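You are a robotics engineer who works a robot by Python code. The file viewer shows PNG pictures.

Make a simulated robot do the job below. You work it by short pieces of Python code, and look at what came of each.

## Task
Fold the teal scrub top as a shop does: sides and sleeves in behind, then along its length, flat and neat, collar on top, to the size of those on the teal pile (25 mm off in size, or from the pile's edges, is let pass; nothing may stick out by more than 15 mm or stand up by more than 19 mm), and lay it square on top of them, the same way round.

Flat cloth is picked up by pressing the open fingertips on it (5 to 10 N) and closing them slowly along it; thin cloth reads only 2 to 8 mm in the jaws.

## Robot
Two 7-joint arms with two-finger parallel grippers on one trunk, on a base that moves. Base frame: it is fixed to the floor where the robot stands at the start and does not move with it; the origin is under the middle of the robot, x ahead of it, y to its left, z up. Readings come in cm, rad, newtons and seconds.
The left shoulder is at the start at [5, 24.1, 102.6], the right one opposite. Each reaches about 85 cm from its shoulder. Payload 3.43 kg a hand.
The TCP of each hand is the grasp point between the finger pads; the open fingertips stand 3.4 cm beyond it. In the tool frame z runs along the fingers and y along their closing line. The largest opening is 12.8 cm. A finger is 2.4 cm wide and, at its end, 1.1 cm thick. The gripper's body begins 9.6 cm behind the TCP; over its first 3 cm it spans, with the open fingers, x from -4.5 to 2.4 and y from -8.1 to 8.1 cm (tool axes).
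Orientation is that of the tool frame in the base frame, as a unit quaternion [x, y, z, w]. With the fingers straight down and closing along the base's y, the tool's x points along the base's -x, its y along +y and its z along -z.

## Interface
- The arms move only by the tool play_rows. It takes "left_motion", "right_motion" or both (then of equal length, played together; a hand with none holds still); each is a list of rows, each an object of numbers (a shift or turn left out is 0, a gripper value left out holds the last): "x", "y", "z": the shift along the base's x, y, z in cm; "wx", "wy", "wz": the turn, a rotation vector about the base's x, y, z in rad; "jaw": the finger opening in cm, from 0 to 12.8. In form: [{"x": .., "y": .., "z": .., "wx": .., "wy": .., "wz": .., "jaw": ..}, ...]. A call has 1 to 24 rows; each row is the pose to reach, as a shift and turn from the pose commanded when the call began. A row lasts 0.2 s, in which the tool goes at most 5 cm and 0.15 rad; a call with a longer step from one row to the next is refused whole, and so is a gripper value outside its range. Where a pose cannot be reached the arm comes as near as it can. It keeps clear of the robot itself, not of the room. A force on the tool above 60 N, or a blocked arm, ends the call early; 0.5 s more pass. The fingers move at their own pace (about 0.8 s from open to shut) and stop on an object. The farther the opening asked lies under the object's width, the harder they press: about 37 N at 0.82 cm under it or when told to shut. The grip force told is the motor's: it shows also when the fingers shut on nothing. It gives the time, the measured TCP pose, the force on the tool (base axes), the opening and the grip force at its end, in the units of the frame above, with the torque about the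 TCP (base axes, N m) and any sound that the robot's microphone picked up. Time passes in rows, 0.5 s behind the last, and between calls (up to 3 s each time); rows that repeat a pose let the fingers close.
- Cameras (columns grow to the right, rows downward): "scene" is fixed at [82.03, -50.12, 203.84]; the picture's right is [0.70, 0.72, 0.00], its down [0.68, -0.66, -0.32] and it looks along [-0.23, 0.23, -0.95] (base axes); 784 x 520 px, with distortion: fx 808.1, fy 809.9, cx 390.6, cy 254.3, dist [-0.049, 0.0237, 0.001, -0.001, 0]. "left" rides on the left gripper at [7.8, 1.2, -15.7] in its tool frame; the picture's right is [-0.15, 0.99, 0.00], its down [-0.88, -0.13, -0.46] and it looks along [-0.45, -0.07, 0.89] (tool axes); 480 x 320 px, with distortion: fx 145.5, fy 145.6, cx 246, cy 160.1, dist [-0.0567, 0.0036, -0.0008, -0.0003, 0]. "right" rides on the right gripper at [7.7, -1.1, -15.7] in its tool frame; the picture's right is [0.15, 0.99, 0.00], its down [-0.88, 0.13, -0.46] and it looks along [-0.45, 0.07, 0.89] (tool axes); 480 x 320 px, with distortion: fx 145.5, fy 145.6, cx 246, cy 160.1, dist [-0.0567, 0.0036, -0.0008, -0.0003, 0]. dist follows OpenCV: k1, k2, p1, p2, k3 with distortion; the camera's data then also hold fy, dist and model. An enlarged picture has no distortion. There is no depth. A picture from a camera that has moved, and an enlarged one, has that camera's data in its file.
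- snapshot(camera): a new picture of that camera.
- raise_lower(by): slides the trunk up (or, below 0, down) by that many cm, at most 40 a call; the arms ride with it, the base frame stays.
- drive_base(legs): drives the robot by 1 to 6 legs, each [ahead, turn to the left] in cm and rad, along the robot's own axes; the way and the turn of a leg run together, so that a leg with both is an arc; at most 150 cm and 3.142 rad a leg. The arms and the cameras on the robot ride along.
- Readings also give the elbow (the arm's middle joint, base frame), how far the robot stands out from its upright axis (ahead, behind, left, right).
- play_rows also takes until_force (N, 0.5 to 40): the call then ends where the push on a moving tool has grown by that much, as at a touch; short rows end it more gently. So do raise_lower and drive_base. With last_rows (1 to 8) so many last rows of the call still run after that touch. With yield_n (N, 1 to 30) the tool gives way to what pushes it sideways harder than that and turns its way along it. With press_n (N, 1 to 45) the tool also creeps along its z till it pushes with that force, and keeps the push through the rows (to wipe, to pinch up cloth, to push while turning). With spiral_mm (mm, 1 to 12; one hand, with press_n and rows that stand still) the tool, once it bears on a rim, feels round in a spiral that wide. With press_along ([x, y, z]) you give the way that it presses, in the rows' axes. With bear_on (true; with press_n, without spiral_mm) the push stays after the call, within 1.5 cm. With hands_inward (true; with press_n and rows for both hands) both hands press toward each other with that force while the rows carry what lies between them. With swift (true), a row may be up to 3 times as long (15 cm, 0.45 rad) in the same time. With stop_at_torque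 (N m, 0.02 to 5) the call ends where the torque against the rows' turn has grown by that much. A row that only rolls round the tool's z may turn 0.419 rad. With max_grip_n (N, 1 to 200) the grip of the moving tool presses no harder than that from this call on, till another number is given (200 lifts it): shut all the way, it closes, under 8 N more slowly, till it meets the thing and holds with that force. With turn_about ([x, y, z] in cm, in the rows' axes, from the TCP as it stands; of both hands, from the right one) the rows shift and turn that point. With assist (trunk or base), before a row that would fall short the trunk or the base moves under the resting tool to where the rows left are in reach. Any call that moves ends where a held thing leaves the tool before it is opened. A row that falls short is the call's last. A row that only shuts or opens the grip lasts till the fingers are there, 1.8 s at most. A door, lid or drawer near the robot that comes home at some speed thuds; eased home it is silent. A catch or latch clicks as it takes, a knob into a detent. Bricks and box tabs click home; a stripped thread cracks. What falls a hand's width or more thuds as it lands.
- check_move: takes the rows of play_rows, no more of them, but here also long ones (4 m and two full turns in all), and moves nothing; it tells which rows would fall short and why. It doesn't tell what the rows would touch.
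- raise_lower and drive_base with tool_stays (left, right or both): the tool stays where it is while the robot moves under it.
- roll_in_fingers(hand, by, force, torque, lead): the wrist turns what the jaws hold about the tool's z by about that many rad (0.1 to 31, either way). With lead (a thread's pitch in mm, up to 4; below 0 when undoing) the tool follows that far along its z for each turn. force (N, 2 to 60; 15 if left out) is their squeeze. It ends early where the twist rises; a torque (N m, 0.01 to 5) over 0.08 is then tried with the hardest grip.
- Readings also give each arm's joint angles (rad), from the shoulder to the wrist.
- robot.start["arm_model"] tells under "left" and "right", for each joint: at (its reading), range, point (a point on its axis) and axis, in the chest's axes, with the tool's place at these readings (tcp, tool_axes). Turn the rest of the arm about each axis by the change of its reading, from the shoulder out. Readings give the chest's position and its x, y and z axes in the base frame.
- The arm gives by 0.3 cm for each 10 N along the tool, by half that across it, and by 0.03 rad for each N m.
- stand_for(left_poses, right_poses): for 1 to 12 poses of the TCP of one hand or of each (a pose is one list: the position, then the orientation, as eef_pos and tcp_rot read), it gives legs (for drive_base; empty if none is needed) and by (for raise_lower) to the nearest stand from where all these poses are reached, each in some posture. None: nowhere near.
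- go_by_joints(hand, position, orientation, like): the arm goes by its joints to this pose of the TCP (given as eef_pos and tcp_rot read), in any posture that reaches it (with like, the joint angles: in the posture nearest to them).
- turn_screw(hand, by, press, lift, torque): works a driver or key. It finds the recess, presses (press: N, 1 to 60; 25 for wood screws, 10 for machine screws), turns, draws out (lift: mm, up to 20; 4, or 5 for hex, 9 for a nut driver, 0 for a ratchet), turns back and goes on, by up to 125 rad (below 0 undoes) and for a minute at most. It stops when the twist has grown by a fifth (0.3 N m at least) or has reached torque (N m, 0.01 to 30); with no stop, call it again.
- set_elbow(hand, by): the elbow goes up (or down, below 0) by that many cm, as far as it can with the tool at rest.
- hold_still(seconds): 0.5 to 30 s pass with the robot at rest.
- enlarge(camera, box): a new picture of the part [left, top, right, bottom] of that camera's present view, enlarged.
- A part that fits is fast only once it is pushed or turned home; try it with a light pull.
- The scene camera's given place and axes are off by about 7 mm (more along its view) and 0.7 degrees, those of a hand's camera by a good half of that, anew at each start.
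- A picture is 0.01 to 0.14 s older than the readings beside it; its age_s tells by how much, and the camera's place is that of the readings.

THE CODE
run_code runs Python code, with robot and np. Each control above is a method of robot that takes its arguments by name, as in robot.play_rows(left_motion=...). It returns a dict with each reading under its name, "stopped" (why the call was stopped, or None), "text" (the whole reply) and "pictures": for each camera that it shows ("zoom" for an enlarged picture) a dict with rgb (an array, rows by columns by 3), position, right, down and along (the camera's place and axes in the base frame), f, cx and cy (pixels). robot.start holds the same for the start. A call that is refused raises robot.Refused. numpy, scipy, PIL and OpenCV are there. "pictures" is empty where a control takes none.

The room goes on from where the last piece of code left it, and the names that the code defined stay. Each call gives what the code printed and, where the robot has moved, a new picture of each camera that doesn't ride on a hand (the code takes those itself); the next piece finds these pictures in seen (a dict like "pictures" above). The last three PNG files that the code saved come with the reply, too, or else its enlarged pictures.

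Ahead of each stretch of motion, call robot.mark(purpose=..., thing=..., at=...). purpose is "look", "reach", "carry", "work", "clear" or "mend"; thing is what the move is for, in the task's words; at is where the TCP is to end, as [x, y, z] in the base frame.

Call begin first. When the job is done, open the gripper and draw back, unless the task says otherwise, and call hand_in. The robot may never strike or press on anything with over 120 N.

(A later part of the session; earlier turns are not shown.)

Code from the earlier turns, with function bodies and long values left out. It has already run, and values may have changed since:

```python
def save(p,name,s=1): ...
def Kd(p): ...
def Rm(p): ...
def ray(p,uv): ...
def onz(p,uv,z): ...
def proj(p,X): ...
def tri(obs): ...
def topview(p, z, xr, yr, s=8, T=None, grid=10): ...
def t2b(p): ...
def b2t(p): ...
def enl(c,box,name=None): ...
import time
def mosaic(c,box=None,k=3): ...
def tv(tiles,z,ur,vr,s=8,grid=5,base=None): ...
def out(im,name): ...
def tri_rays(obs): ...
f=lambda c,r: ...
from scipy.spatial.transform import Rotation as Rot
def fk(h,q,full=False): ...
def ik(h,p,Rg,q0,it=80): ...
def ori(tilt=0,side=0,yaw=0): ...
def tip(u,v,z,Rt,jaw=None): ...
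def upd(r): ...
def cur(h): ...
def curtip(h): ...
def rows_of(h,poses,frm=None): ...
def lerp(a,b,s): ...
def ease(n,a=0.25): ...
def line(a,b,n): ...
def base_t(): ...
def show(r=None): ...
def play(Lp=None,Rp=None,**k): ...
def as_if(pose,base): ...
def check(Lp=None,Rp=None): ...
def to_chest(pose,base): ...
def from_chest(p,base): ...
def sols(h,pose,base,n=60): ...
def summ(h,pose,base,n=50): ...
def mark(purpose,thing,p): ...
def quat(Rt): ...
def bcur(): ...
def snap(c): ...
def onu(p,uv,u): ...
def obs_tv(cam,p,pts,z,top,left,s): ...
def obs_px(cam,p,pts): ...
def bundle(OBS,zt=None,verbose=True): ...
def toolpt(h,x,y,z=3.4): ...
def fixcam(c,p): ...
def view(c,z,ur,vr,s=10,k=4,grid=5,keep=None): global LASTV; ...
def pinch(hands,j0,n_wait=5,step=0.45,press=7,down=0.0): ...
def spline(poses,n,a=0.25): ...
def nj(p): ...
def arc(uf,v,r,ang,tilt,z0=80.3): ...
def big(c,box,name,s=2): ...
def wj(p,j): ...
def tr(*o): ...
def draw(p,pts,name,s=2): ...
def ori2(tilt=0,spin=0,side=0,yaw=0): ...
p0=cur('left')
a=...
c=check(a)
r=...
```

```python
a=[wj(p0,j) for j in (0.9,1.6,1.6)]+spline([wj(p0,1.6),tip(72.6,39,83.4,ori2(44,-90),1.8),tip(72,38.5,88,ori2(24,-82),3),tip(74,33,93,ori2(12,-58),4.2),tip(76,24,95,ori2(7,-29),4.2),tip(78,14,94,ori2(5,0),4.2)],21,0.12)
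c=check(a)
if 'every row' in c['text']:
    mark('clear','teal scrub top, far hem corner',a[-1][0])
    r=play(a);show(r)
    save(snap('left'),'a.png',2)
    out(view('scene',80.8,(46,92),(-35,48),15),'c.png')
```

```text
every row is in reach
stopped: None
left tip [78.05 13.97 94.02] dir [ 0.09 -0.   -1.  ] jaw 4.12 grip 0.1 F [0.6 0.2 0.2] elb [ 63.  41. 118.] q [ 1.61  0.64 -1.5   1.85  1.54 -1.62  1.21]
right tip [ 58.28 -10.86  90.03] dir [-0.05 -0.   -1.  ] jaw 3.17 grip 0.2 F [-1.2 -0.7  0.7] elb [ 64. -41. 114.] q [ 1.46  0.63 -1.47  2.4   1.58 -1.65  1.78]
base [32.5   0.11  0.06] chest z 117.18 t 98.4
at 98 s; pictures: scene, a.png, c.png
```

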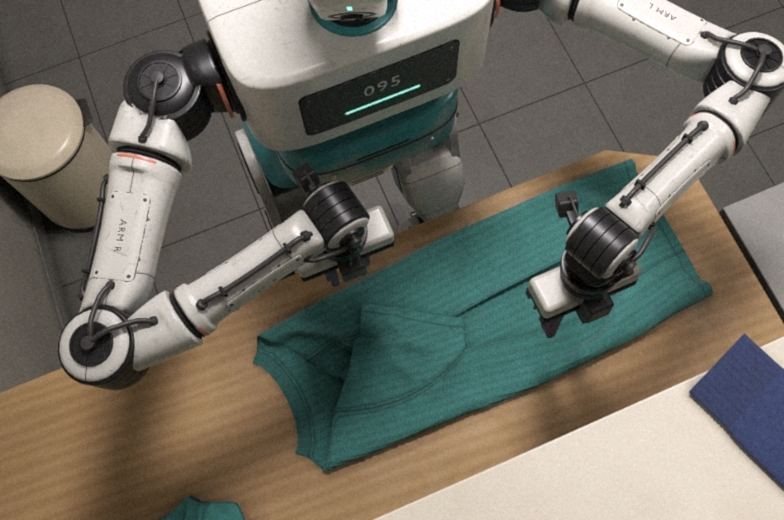

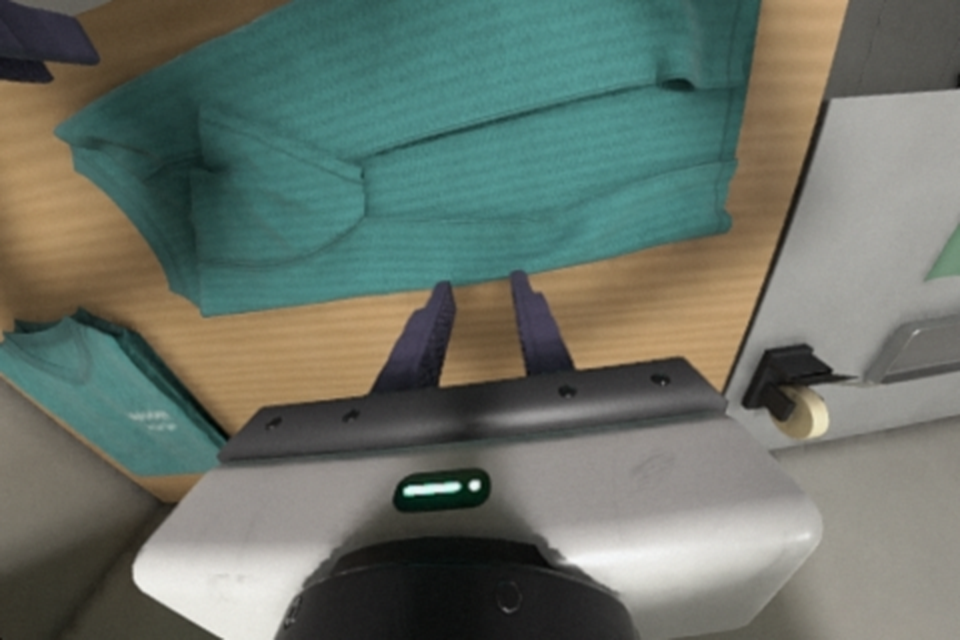

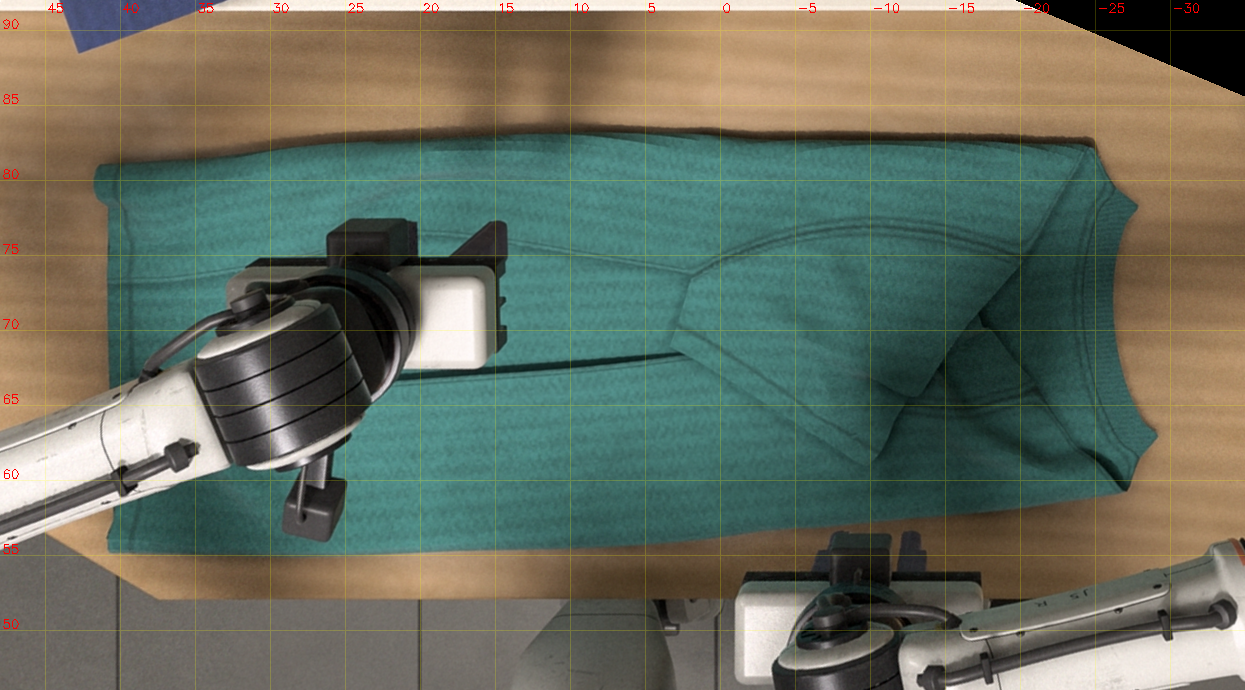

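```python
def lenfold(ve=15,tr0=18,tl0=10,tr1=0,tl1=-3):
    Rr=[tip(61.8,-24.8,86,ori(tr0,0,3)),tip(61.8,-24.8,80.8,ori(tr0,0,3)),tip(61.3,-25,95,ori(tr0-3,-15,3)),tip(60.8,-25,109.5,ori(tr0-6,-35,2)),tip(60.6,ve-29,109.5,ori(tr0-10,-30,2)),tip(60.3,ve-15,97,ori(tr1+3,-15,2)),tip(60,ve,83,ori(tr1,-5,2)),tip(60,ve+7,82,ori(tr1,0,2))]
    Ll=[tip(81.1,-22.6,86,ori(tl0,0,3)),tip(81.1,-22.6,80.6,ori(tl0,0,3)),tip(80.6,-23,95,ori(tl0-3,-15,3)),tip(80.1,-23.3,109.5,ori(tl0-6,-35,2)),tip(79.9,ve-27.5,109.5,ori(tl0-8,-30,2)),tip(79.6,ve-13.5,97,ori(tl1+2,-15,2)),tip(79.3,ve+1.5,83,ori(tl1,-5,2)),tip(79.3,ve+8.5,82,ori(tl1,0,2))]
    return Ll,Rr
Ll,Rr=lenfold()
for b in [(26,1,-15,0),(26,1.2,-20,0),(24,1.5,-20,0),(28,0.8,-18,0),(24,2,-25,0),(22,2.3,-25,0)]:
    print(b);check([nj(cur('left'))]+[as_if(p,b) for p in Ll],[nj(cur('right'))]+[as_if(p,b) for p in Rr])
```

```text
(26, 1, -15, 0)
left hand would fall short: row 2, 3 (row 2: the arm would meet the robot's body; short by 1.1 cm and 0.017 rad; another posture of the arm reaches the last pose; with assist the robot looks for a place from which the rows are in reach)
right hand would fall short: row 8, 9 (row 8: the arm would meet the robot's body; short by 14.9 cm and 0.14 rad; no clear posture reaches the last pose from here; with assist the robot looks for a place from which the rows are in reach)
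(26, 1.2, -20, 0)
right hand would fall short: row 8, 9 (row 8: the arm would meet the robot's body; short by 19.9 cm and 0.175 rad; no clear posture reaches the last pose from here; with assist the robot looks for a place from which the rows are in reach)
(24, 1.5, -20, 0)
left hand would fall short: row 3 (row 3: the arm would meet the robot's body; short by 2.5 cm and 0.0 rad; another posture of the arm reaches the last pose; with assist the robot looks for a place from which the rows are in reach)
right hand would fall short: row 8, 9 (row 8: the arm would meet the robot's body; short by 20.0 cm and 0.175 rad; no clear posture reaches the last pose from here; with assist the robot looks for a place from which the rows are in reach)
(28, 0.8, -18, 0)
right hand would fall short: row 8, 9 (row 8: the arm would meet the robot's body; short by 17.9 cm and 0.157 rad; no clear posture reaches the last pose from here; with assist the robot looks for a place from which the rows are in reach)
(24, 2, -25, 0)
right hand would fall short: row 7, 8, 9 (row 7: the arm would meet the robot's body; short by 5.6 cm and 0.087 rad; no clear posture reaches the last pose from here; with assist the robot looks for a place from which the rows are in reach)
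(22, 2.3, -25, 0)
right hand would fall short: row 7, 8, 9 (row 7: the arm would meet the robot's body; short by 6.7 cm and 0.105 rad; no clear posture reaches the last pose from here; with assist the robot looks for a place from which the rows are in reach)
at 98 s; pictures: scene
```

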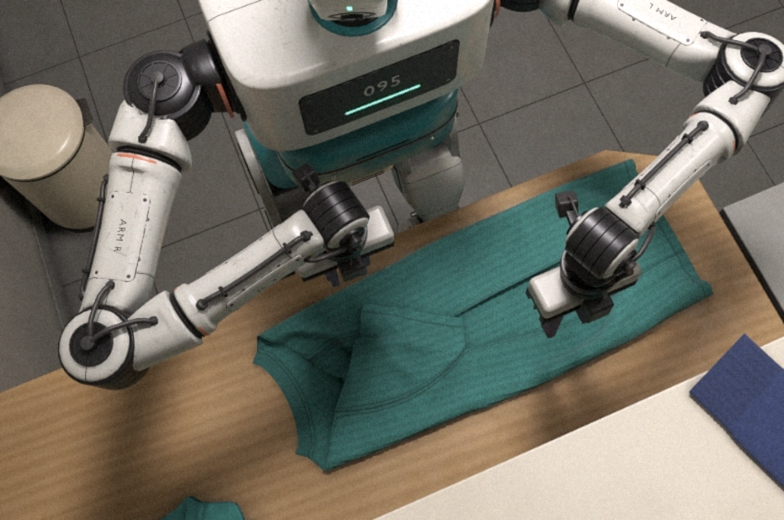

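```python
def ok(Lp,Rp):
    a={}
    if Lp:a['left_motion']=rows_of('left',Lp)
    if Rp:a['right_motion']=rows_of('right',Rp)
    r=robot.check_move(**a);t=r['text']
    if 'every row' in t: return 'ok'
    import re
    return ';'.join(k[0]+':'+re.sub(r' \(1 is at the shoulder\)','',v.split(' cm')[0])[:75] for k,v in r.items() if 'fall short' in k)
t0=time.time()
for dz in (0,-12):
  for ub in (20,26):
    for hd in (-15,-8):
        b=(ub,1,hd,dz)
        s=ok([as_if(tip(81.1,-22.6,z,ori(20,0,3)),b) for z in(88,80.7)],[as_if(tip(61.8,-24.8,z,ori(22,0,3)),b) for z in(88,80.8)])
        e=ok([as_if(tip(79.3,v+1.5,83,ori(-3,0,2)),b) for v in(-5,0,4,8,12,16)],[as_if(tip(60,v,83,ori(0,0,2)),b) for v in(-5,0,4,8,12,16)])
        print(b,'\n  start',s,'\n  end',e)
print(time.time()-t0)
```

```text
(20, 1, -15, 0) 
  start l:row 1, 2 (row 1: the arm would meet the robot's body; short by 2.1 
  end r:row 5, 6 (row 5: the arm would meet the robot's body; short by 4.1
(20, 1, -8, 0) 
  start l:row 1, 2 (row 1: the arm would meet the robot's body; short by 6.6 
  end r:row 6 (row 6: the arm would meet the robot's body; short by 3.6
(26, 1, -15, 0) 
  start l:row 2 (row 2: the arm would meet the robot's body; short by 1.2 
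  end r:row 5, 6 (row 5: the arm would meet the robot's body; short by 2.5
(26, 1, -8, 0) 
  start l:row 1, 2 (row 1: the arm would meet the robot's body; short by 3.9 
  end r:row 6 (row 6: the arm would meet the robot's body; short by 2.5
(20, 1, -15, -12) 
  start l:row 1, 2 (row 1: the arm would meet the robot's body; short by 2.6 
  end r:row 5, 6 (row 5: the arm would meet the robot's body; short by 4.0
(20, 1, -8, -12) 
  start l:row 1, 2 (row 1: the arm would meet the robot's body; short by 6.9 
  end r:row 6 (row 6: the arm would meet the robot's body; short by 3.5
(26, 1, -15, -12) 
  start ok 
  end r:row 5, 6 (row 5: the arm would meet the robot's body; short by 2.5
(26, 1, -8, -12) 
  start l:row 1, 2 (row 1: the arm would meet the robot's body; short by 4.3 
  end r:row 6 (row 6: the arm would meet the robot's body; short by 2.5
3.1979973316192627
at 98 s; pictures: scene
```

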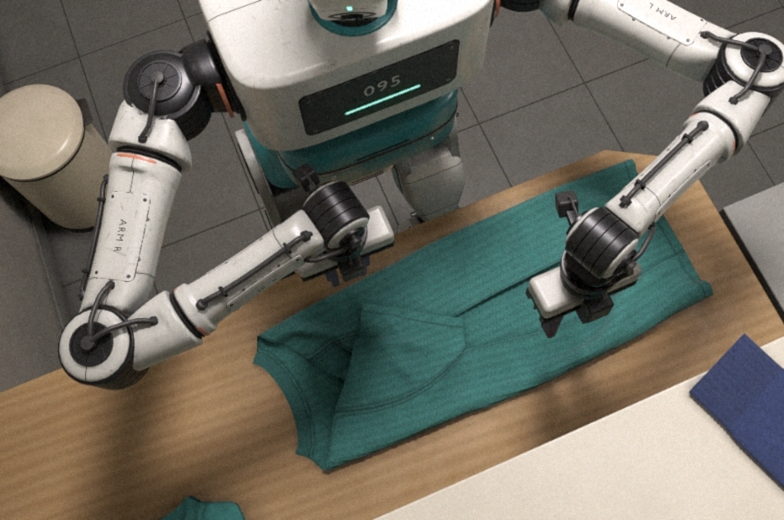

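```python
for ub,h0,h1,ve in [(28,-20,10,15),(27,-21,8,15),(26,-22,12,15),(26,-22,5,12)]:
    Ll,Rr=lenfold(ve);b0=(ub,0.9,h0,0);b1=(ub,0.9,h1,0);bm=(ub,0.9,(h0+h1)/2,0)
    f_=lambda X:[as_if(p,b0) for p in X[:5]]+[as_if(X[4],bm)]+[as_if(p,b1) for p in X[4:]]
    print(ub,h0,h1,ve,ok(f_(Ll),f_(Rr)))
```

```text
28 -20 10 15 ok
27 -21 8 15 ok
26 -22 12 15 l:row 7 (row 7: the arm would meet the robot's body; short by 1.9
26 -22 5 12 ok
at 98 s; pictures: scene
```

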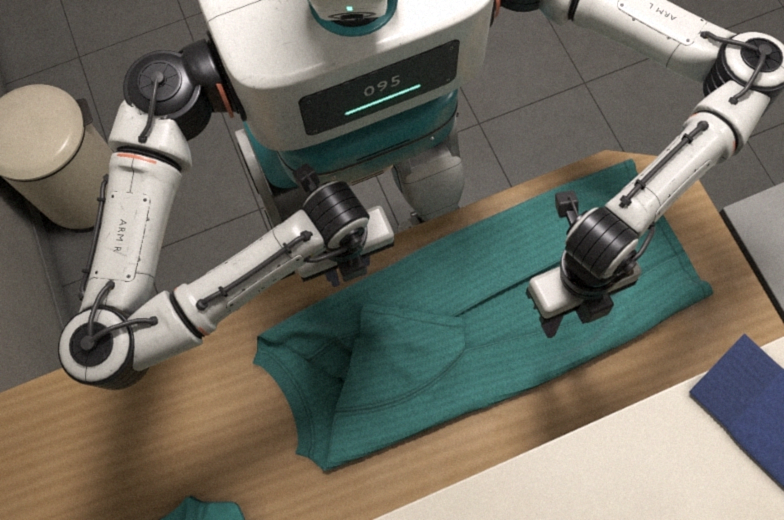

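```python
gR=tip(61.8,-24.8,82.2,ori(18,0,3),4.2);gL=tip(81.0,-22.6,82.0,ori(10,0,3),4.2)
mark('reach','teal scrub top, shoulders',gR[0])
r=upd(robot.drive_base(legs=[[-5.0,-0.367]]));show(r)
a=spline([cur('left'),tip(79.5,-15,89,ori(9,0,-4),4.2),tip(80.9,-22,85,ori(10,0,2),4.2),gL],12);b=spline([cur('right'),tip(57,-23,88.5,ori(11,0,-4),4.2),tip(61.4,-24.7,85,ori(17,0,2),4.2),gR],12)
c=check(a,b)
if 'every row' in c['text']:
    r=play(a,b);show(r)
    big('left',(180,100,320,193),'a.png');big('right',(180,100,320,193),'b.png')
    out(view('scene',80.8,(46,92),(-35,48),15),'c.png')
```

```text
stopped: None
left tip [75.19 -2.4  94.01] dir [ 0.08 -0.03 -1.  ] jaw 4.12 grip 0.2 F [ 0.2 -1.4  1. ] elb [ 71.  28. 118.] q [ 1.61  0.64 -1.49  1.85  1.54 -1.62  1.2 ]
right tip [ 47.87 -18.54  90.02] dir [-0.05  0.02 -1.  ] jaw 3.17 grip 0.1 F [-0.9  1.  -0.9] elb [ 42. -48. 114.] q [ 1.46  0.63 -1.47  2.4   1.58 -1.65  1.77]
base [ 27.65   0.92 -20.68] chest z 117.18 t 100.0
every row is in reach
stopped: None
left tip [ 80.94 -22.63  82.05] dir [ 0.17  0.01 -0.98] jaw 4.12 grip 0.0 F [ 0.4 -0.1  0.6] elb [ 67.   5. 112.] q [ 1.43 -0.14 -1.63  0.8   1.32 -1.42  1.39]
right tip [ 61.78 -24.82  82.21] dir [ 0.31  0.01 -0.95] jaw 4.06 grip 0.0 F [-1.4  1.1  0.9] elb [ 38. -51. 111.] q [ 1.31  0.78 -1.63  2.2   1.   -1.33  1.06]
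base [ 27.63   0.91 -20.8 ] chest z 117.07 t 102.6
at 103 s; pictures: scene, a.png, b.png, c.png
```

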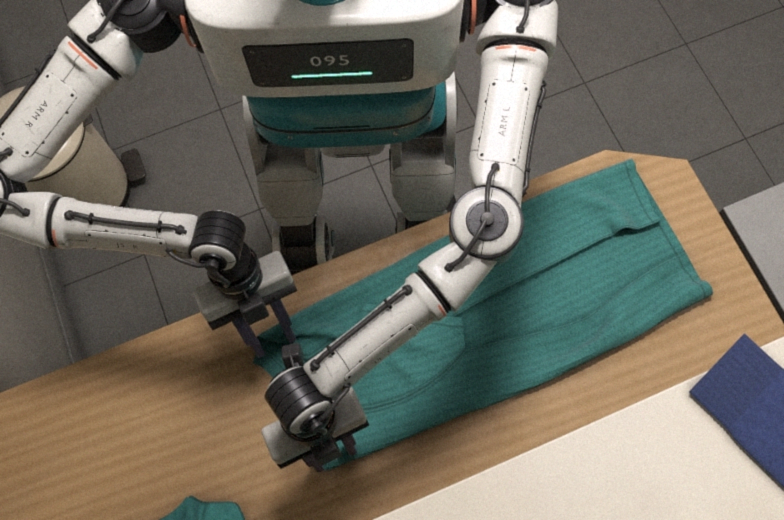

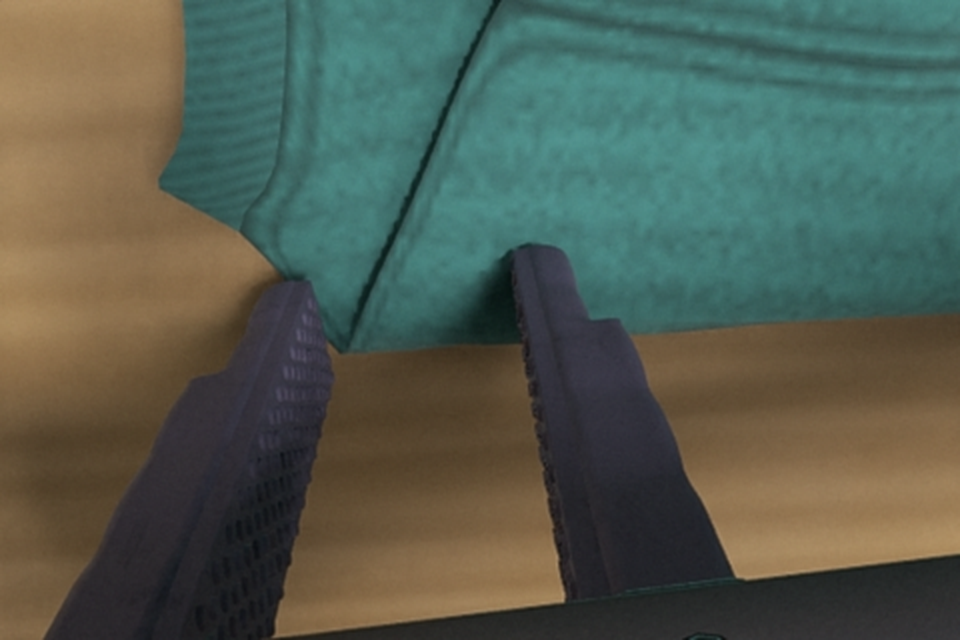

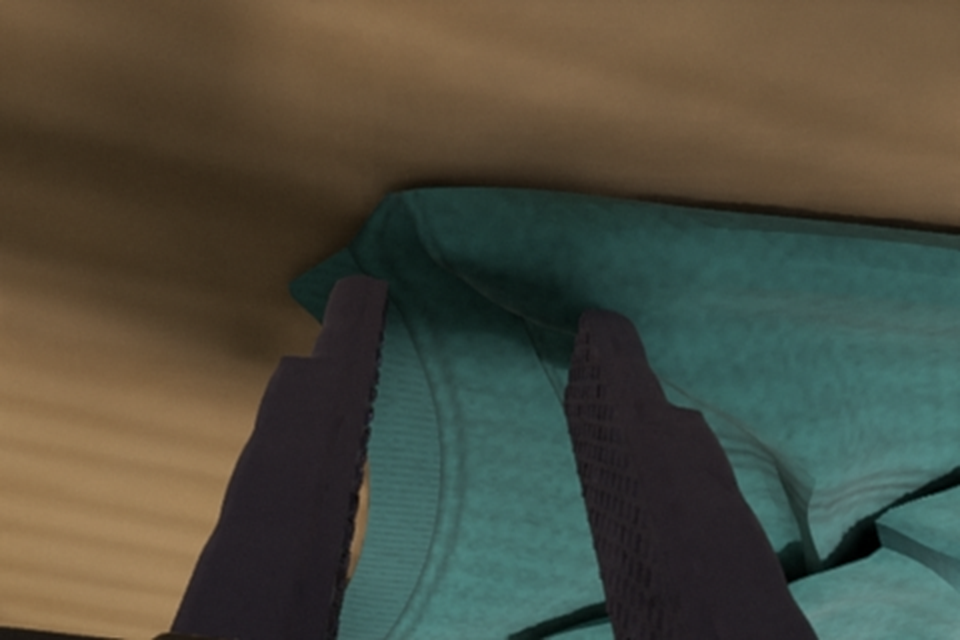

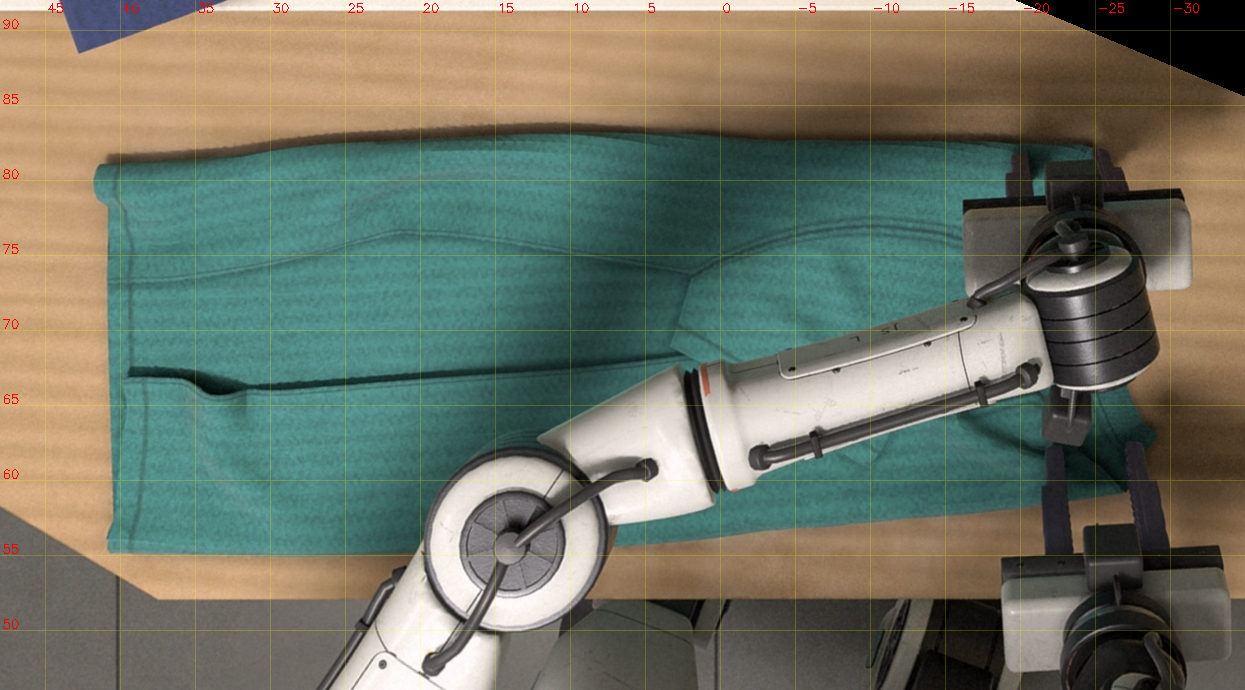

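```python
gR=tip(61.8,-24.5,81.5,ori(18,3,3),4.2);gL=tip(80.9,-22.25,81.3,ori(10,3,3),4.2)
def pinch2(targets,j0,n_wait=4,step=0.45,press=7,shift=None,turn=None):
    """targets: hand->pose to start from; shift: hand->table vector added while closing"""
    cl=[float(round(x,2)) for x in np.arange(j0-step,0.3,-step)]+[0,0,0];a={}
    for h,g in targets.items():
        ps=[wj(lerp(nj(cur(h)),nj(g),min(1,(i+1)/2)),j0) for i in range(n_wait)]
        for j in cl:
            s=(j0-j)/j0;t=g[0]+3.4*g[1][:,2]+(np.array(shift[h])*s if shift else 0)
            Rt=Rot.from_rotvec(np.array(turn[h])*s).as_matrix()@g[1] if turn else g[1]
            ps.append(tip(*t,Rt,j))
        a[h+'_motion']=rows_of(h,ps)
    return upd(robot.play_rows(**a,press_n=press,press_along=[0,0,-1]))
mark('work','teal scrub top, pinch shoulders',gR[0])
r=pinch2({'left':gL,'right':gR},4.2,n_wait=5,press=8);show(r)
big('left',(180,100,320,193),'a.png');big('right',(180,100,320,193),'b.png')
out(view('scene',80.8,(46,92),(-35,48),15),'c.png')
```

```text
stopped: None
left tip [ 80.91 -22.21  80.55] dir [ 0.18  0.05 -0.98] jaw 0.82 grip 10.5 F [1.3 0.6 8. ] elb [ 66.   4. 112.] q [ 1.4  -0.18 -1.64  0.72  1.3  -1.42  1.36]
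right tip [ 61.78 -24.33  80.72] dir [ 0.31  0.07 -0.95] jaw 0.68 grip 7.5 F [-0.4  1.7  7.7] elb [ 36. -51. 110.] q [ 1.26  0.81 -1.62  2.18  0.99 -1.24  1.04]
base [ 27.63   0.92 -20.8 ] chest z 117.07 t 112.6
at 113 s; pictures: scene, a.png, b.png, c.png
```

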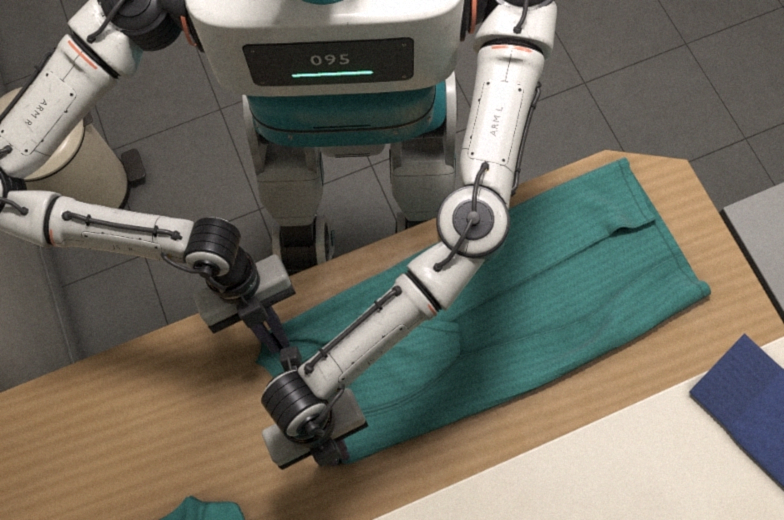

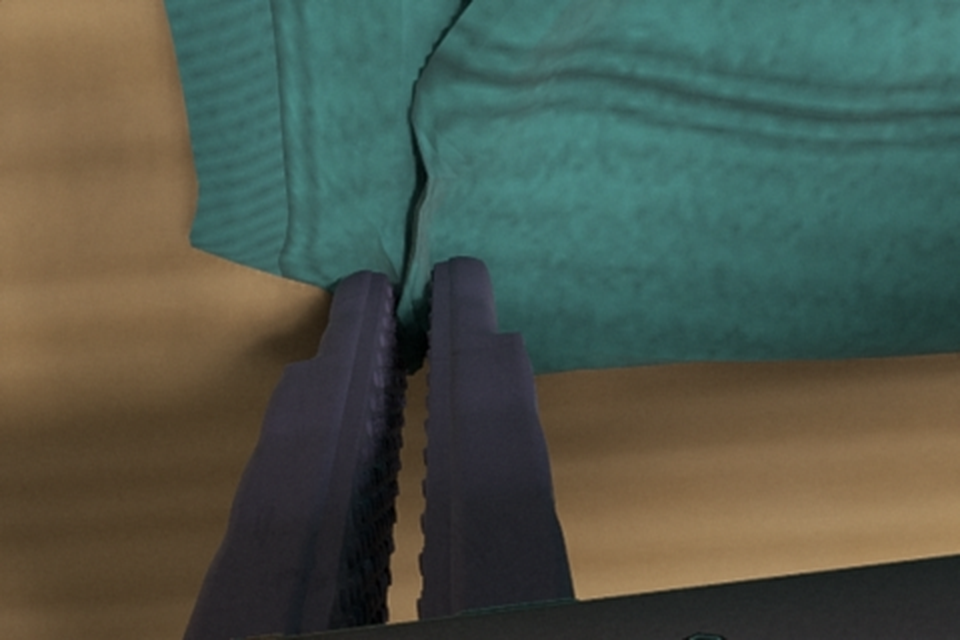

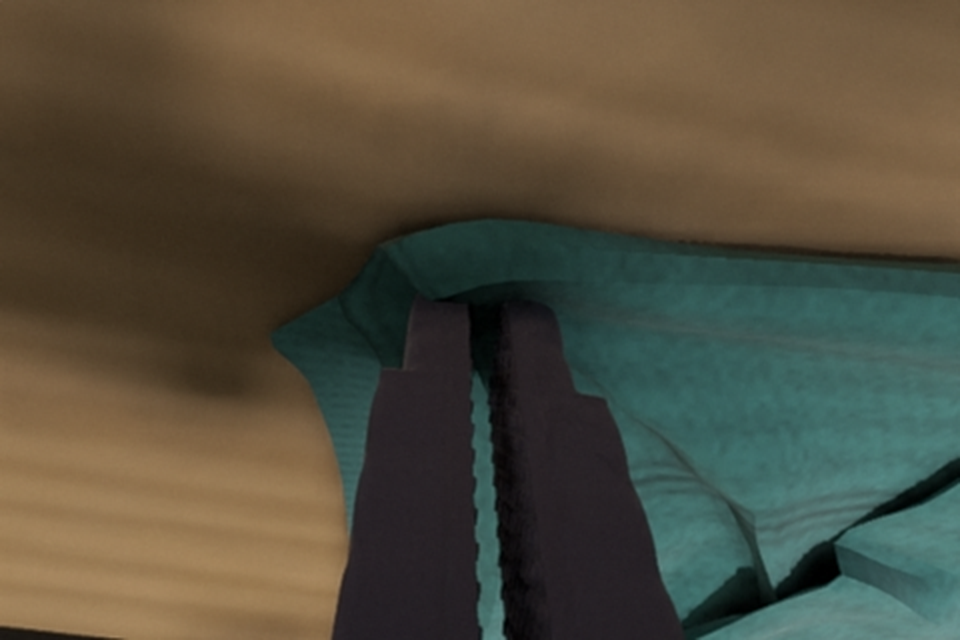

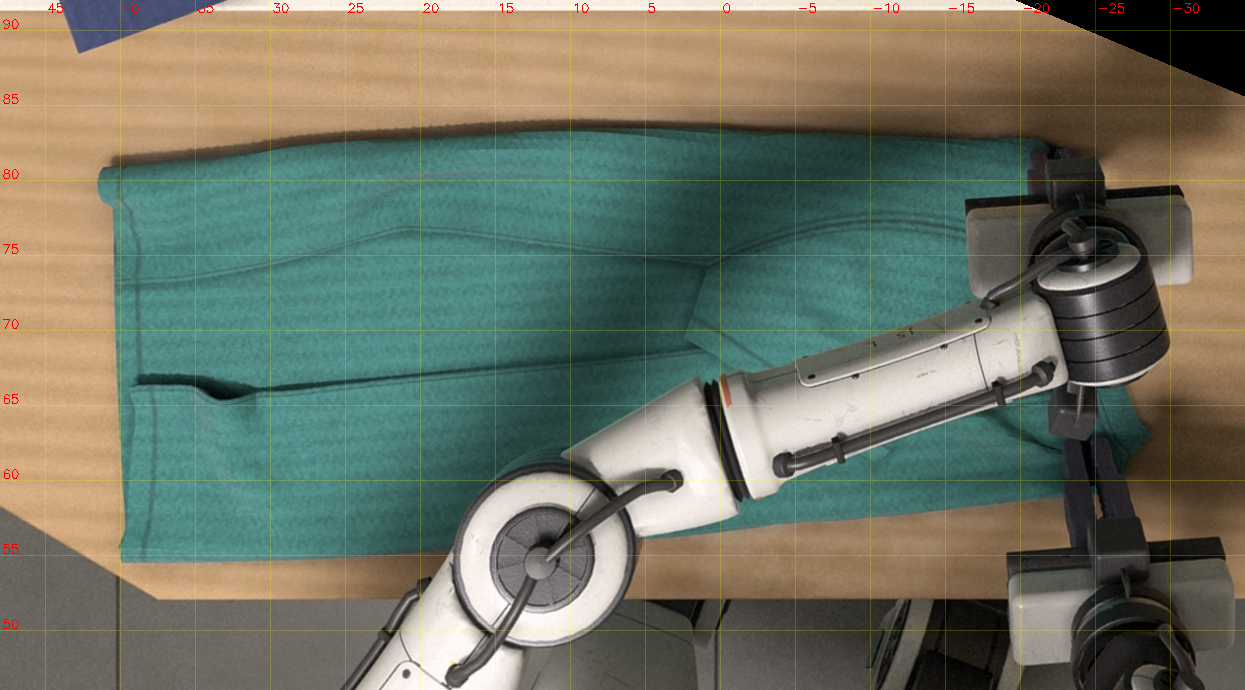

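```python
print(r['text'][:600])
r=upd(robot.hold_still(seconds=0.5));show(r)
big('left',(210,130,280,177),'a.png');big('right',(215,125,295,178),'b.png')
```

```text
clock: 112.6
left_eef_pos: [66.78, -49.92, 83.89]
left_tcp_rot: [0.155, 0.983, 0.008, 0.092]
left_force: [1.4, 0.1, 8.0]
left_mean force: [1.14, 0.11, 7.79]
left_moment: [0.24, 0.25, 0.03]
left_grip_width: 0.82
left_finger_force: 10.5
left_joint angles: [1.396, -0.185, -1.639, 0.717, 1.297, -1.424, 1.36]
left_elbow: [62.8, -20.0, 111.7]
right_eef_pos: [47.72, -44.87, 83.94]
right_tcp_rot: [0.16, 0.974, 0.003, 0.163]
right_force: [0.2, 1.7, 7.7]
right_mean force: [0.04, 1.51, 7.38]
right_moment: [-0.14, -0.33, 0.09]
right_grip_width: 0.68
right_finger_force: 7.5
right_joint angles: [1.26, 0.813
stopped: None
left tip [ 80.91 -22.21  80.55] dir [ 0.18  0.05 -0.98] jaw 0.82 grip 11.0 F [1.3 0.5 7.9] elb [ 66.   4. 112.] q [ 1.4  -0.18 -1.64  0.72  1.3  -1.42  1.36]
right tip [ 61.78 -24.33  80.72] dir [ 0.31  0.07 -0.95] jaw 0.68 grip 7.1 F [-0.5  1.9  7.7] elb [ 36. -51. 110.] q [ 1.26  0.81 -1.62  2.18  0.99 -1.24  1.04]
base [ 27.63   0.92 -20.8 ] chest z 117.07 t 113.1
at 113 s; pictures: scene, a.png, b.png
```

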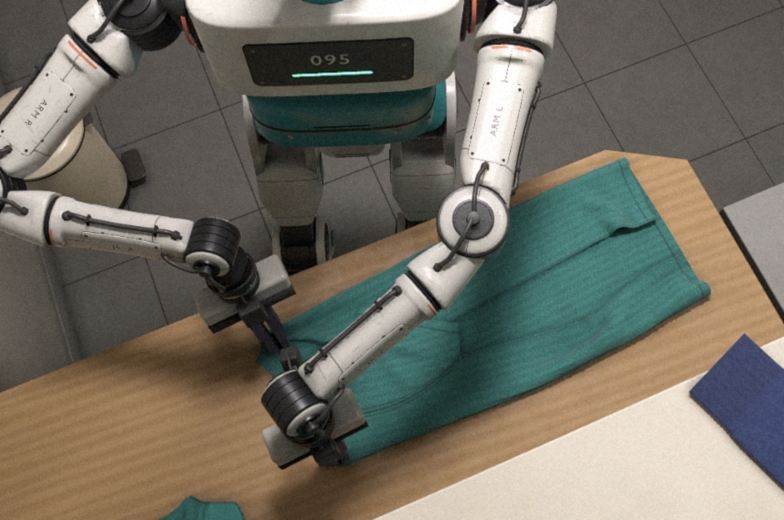

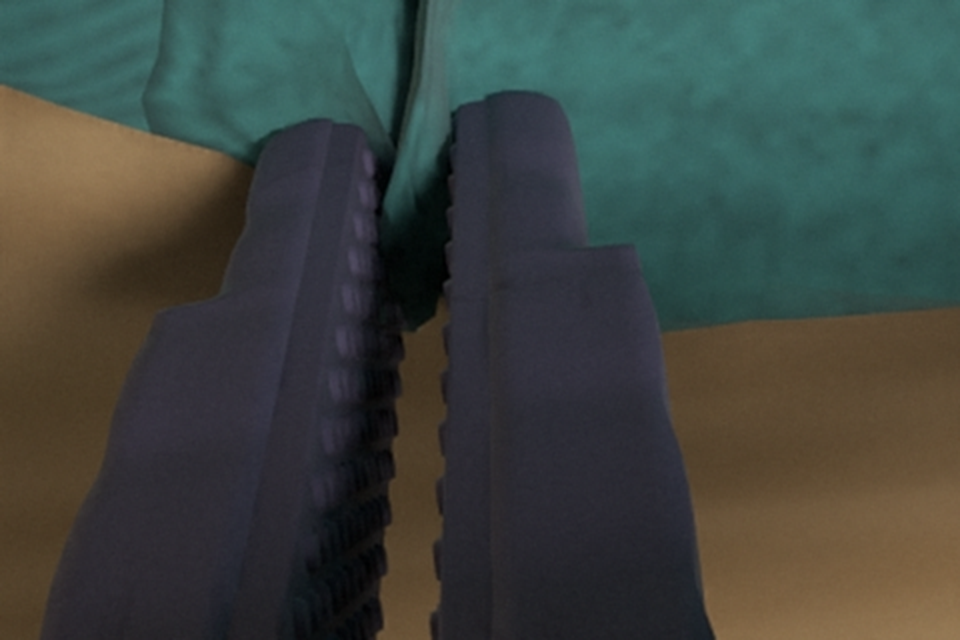

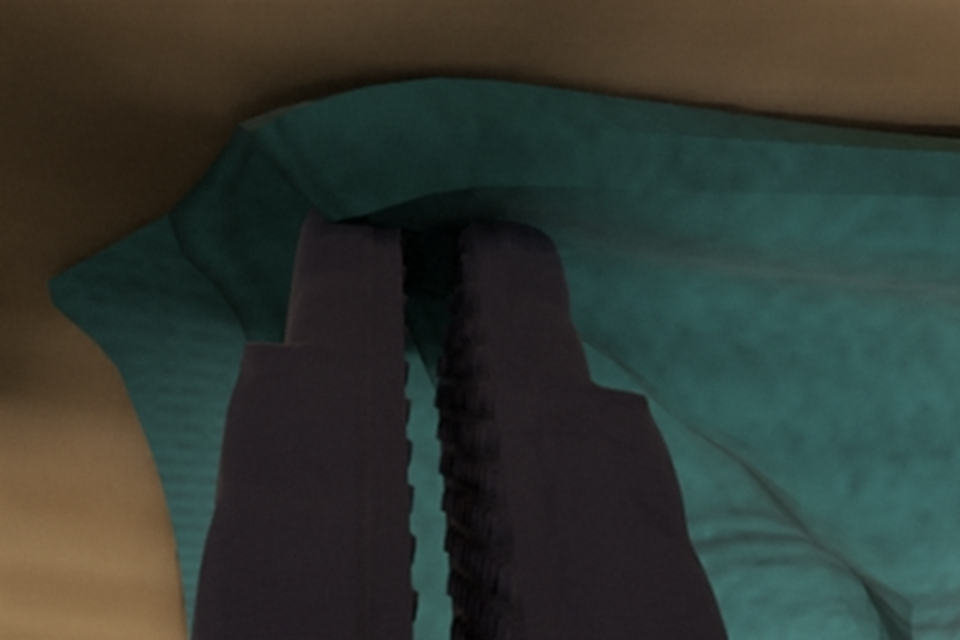

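```python
r=upd(robot.play_rows(left_motion=[dict(jaw=0)]*3,right_motion=[dict(jaw=0)]*3));show(r)
big('left',(210,130,280,177),'a.png');big('right',(215,125,295,178),'b.png')
```

```text
stopped: None
left tip [ 80.91 -22.21  80.55] dir [ 0.18  0.05 -0.98] jaw 0.82 grip 10.2 F [1.2 0.5 7.9] elb [ 66.   4. 112.] q [ 1.4  -0.18 -1.64  0.72  1.3  -1.42  1.36]
right tip [ 61.78 -24.33  80.72] dir [ 0.31  0.07 -0.95] jaw 0.68 grip 7.0 F [-0.5  1.8  8. ] elb [ 36. -51. 110.] q [ 1.26  0.81 -1.62  2.18  0.99 -1.24  1.04]
base [ 27.63   0.92 -20.8 ] chest z 117.07 t 113.8
at 114 s; pictures: scene, a.png, b.png
```

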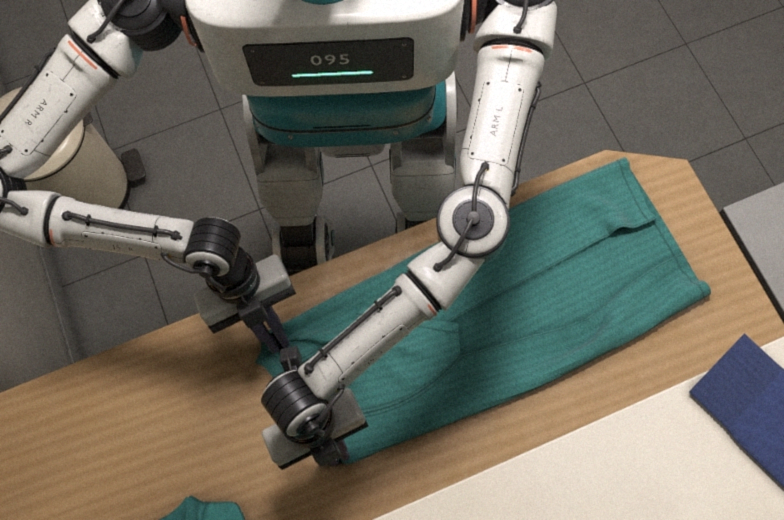

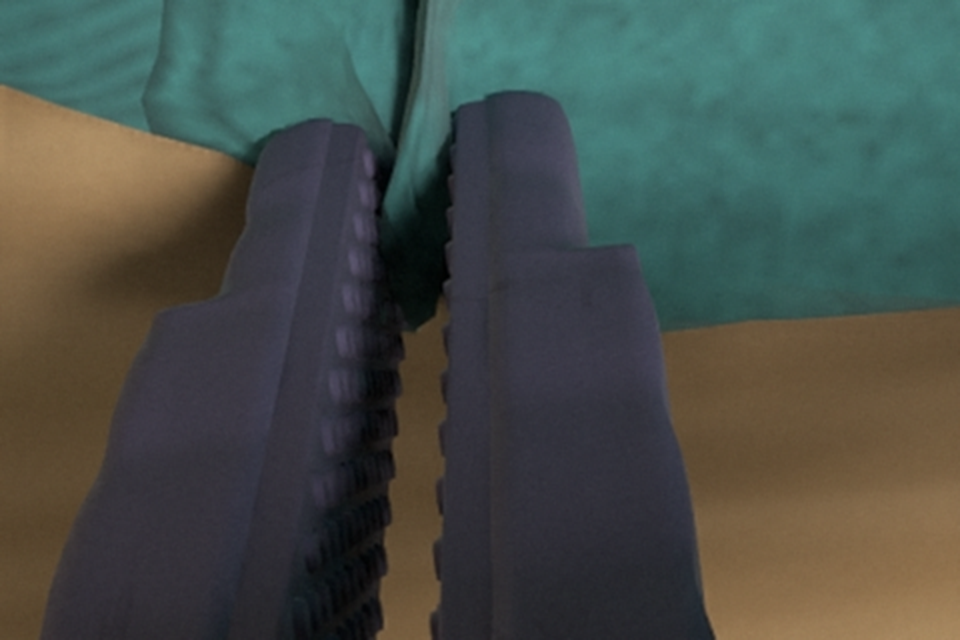

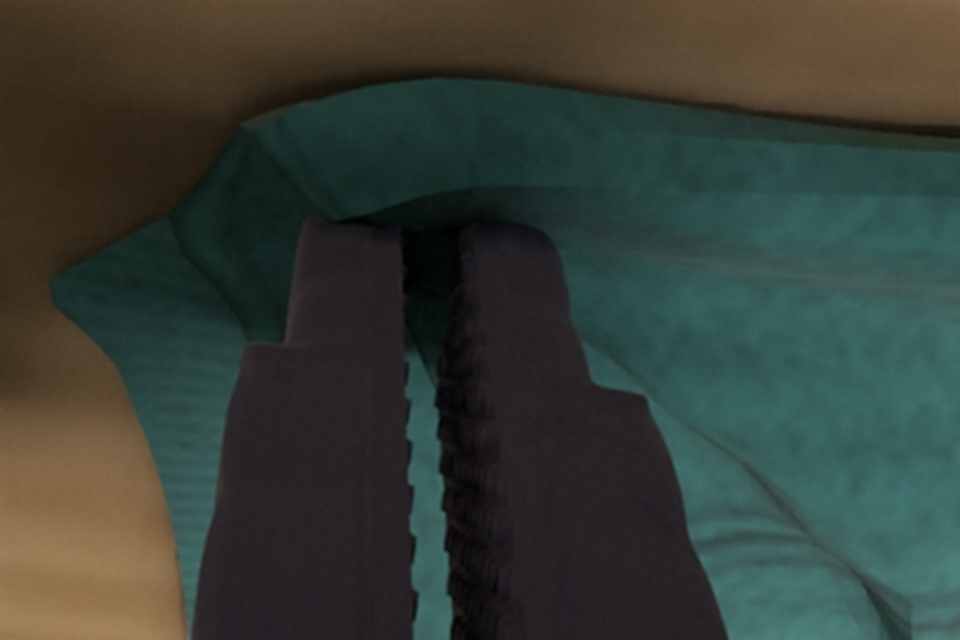

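```python
rows=[dict(jaw=1.3),dict(jaw=1.3),dict(jaw=0),dict(jaw=0),dict(jaw=0)]
r=upd(robot.play_rows(left_motion=rows,right_motion=rows));show(r)
big('left',(210,130,280,177),'a.png');big('right',(215,125,295,178),'b.png')
```

```text
stopped: None
left tip [ 80.97 -22.22  80.68] dir [ 0.18  0.05 -0.98] jaw 0.72 grip 12.4 F [ 1.9 -0.   2.5] elb [ 66.   4. 112.] q [ 1.4  -0.18 -1.64  0.72  1.3  -1.43  1.36]
right tip [ 61.82 -24.33  80.84] dir [ 0.32  0.08 -0.94] jaw 0.34 grip 4.6 F [-1.4  0.2  1.3] elb [ 36. -51. 110.] q [ 1.26  0.82 -1.62  2.19  0.98 -1.24  1.03]
base [ 27.63   0.91 -20.8 ] chest z 117.07 t 121.3
at 121 s; pictures: scene, a.png, b.png
```

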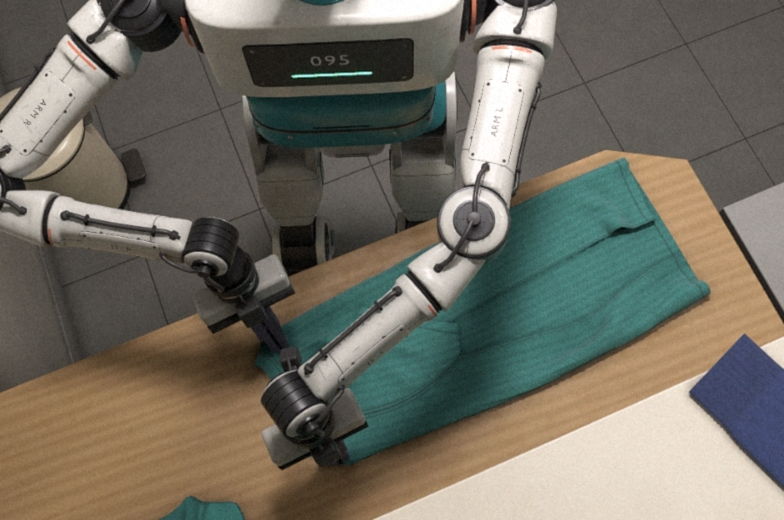

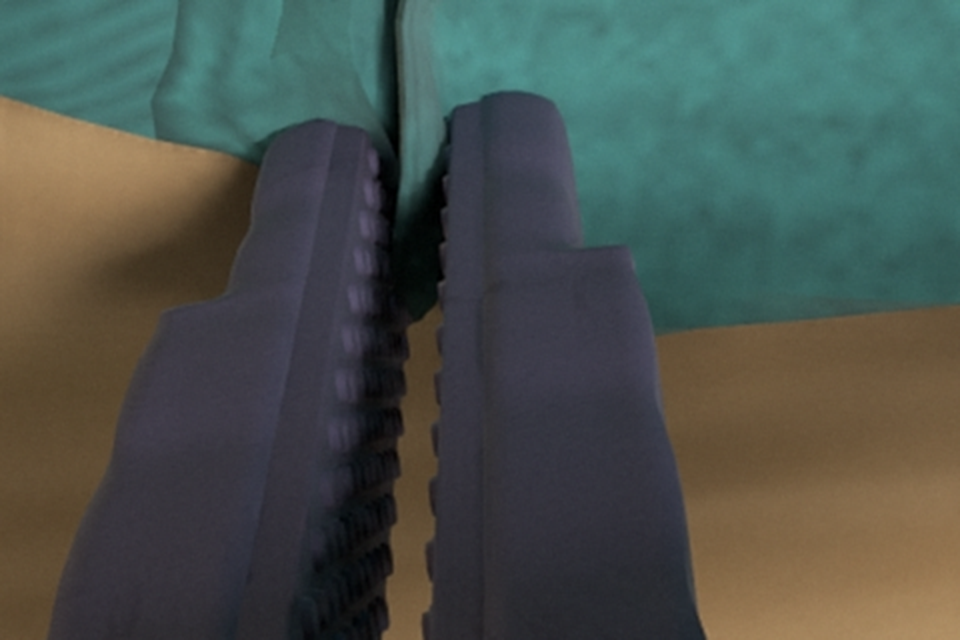

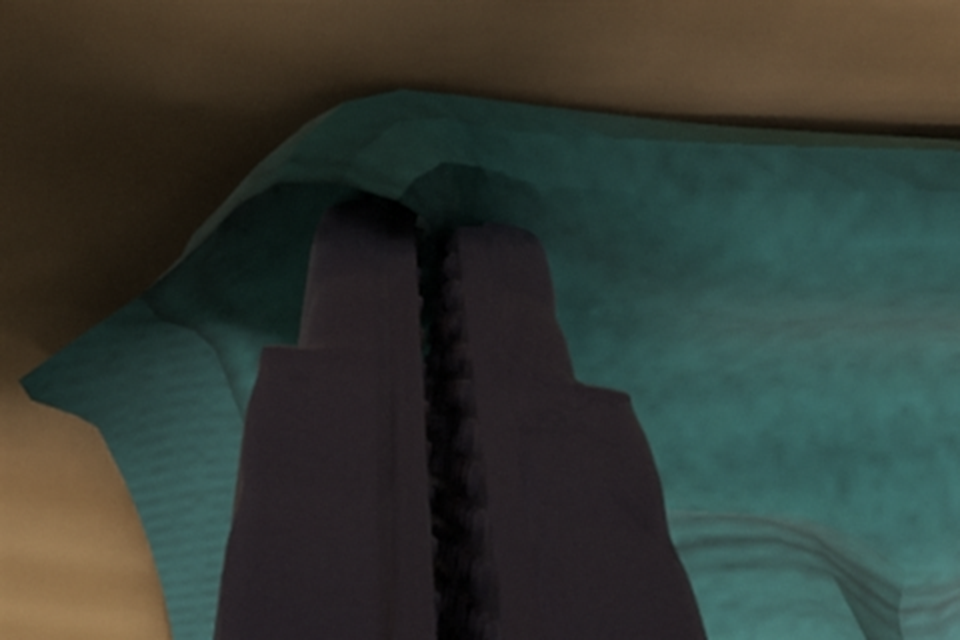

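```python
a=line(nj(cur('left')),tip(80.8,-22.4,85.5,ori(9,0,3)),6);b=line(nj(cur('right')),tip(61.6,-24.5,85.5,ori(17,0,3)),6)
mark('work','teal scrub top, fold along its length',b[-1][0])
r=play(a,b);show(r)
big('left',(170,90,330,197),'a.png');big('right',(170,90,330,197),'b.png');big('scene',(220,300,460,500),'c.png')
```

```text
stopped: None
left tip [ 80.76 -22.39  84.91] dir [ 0.15  0.01 -0.99] jaw 0.7 grip 11.1 F [ 0.8 -0.8  0.1] elb [ 67.   6. 114.] q [ 1.46 -0.11 -1.57  0.84  1.32 -1.48  1.38]
right tip [ 61.58 -24.63  84.91] dir [ 0.28  0.01 -0.96] jaw 0.18 grip 36.3 F [-0.8 -0.1  0.7] elb [ 38. -50. 112.] q [ 1.36  0.77 -1.57  2.21  1.11 -1.41  1.06]
base [ 27.63   0.91 -20.8 ] chest z 117.07 t 123.0
at 123 s; pictures: scene, a.png, b.png, c.png
```

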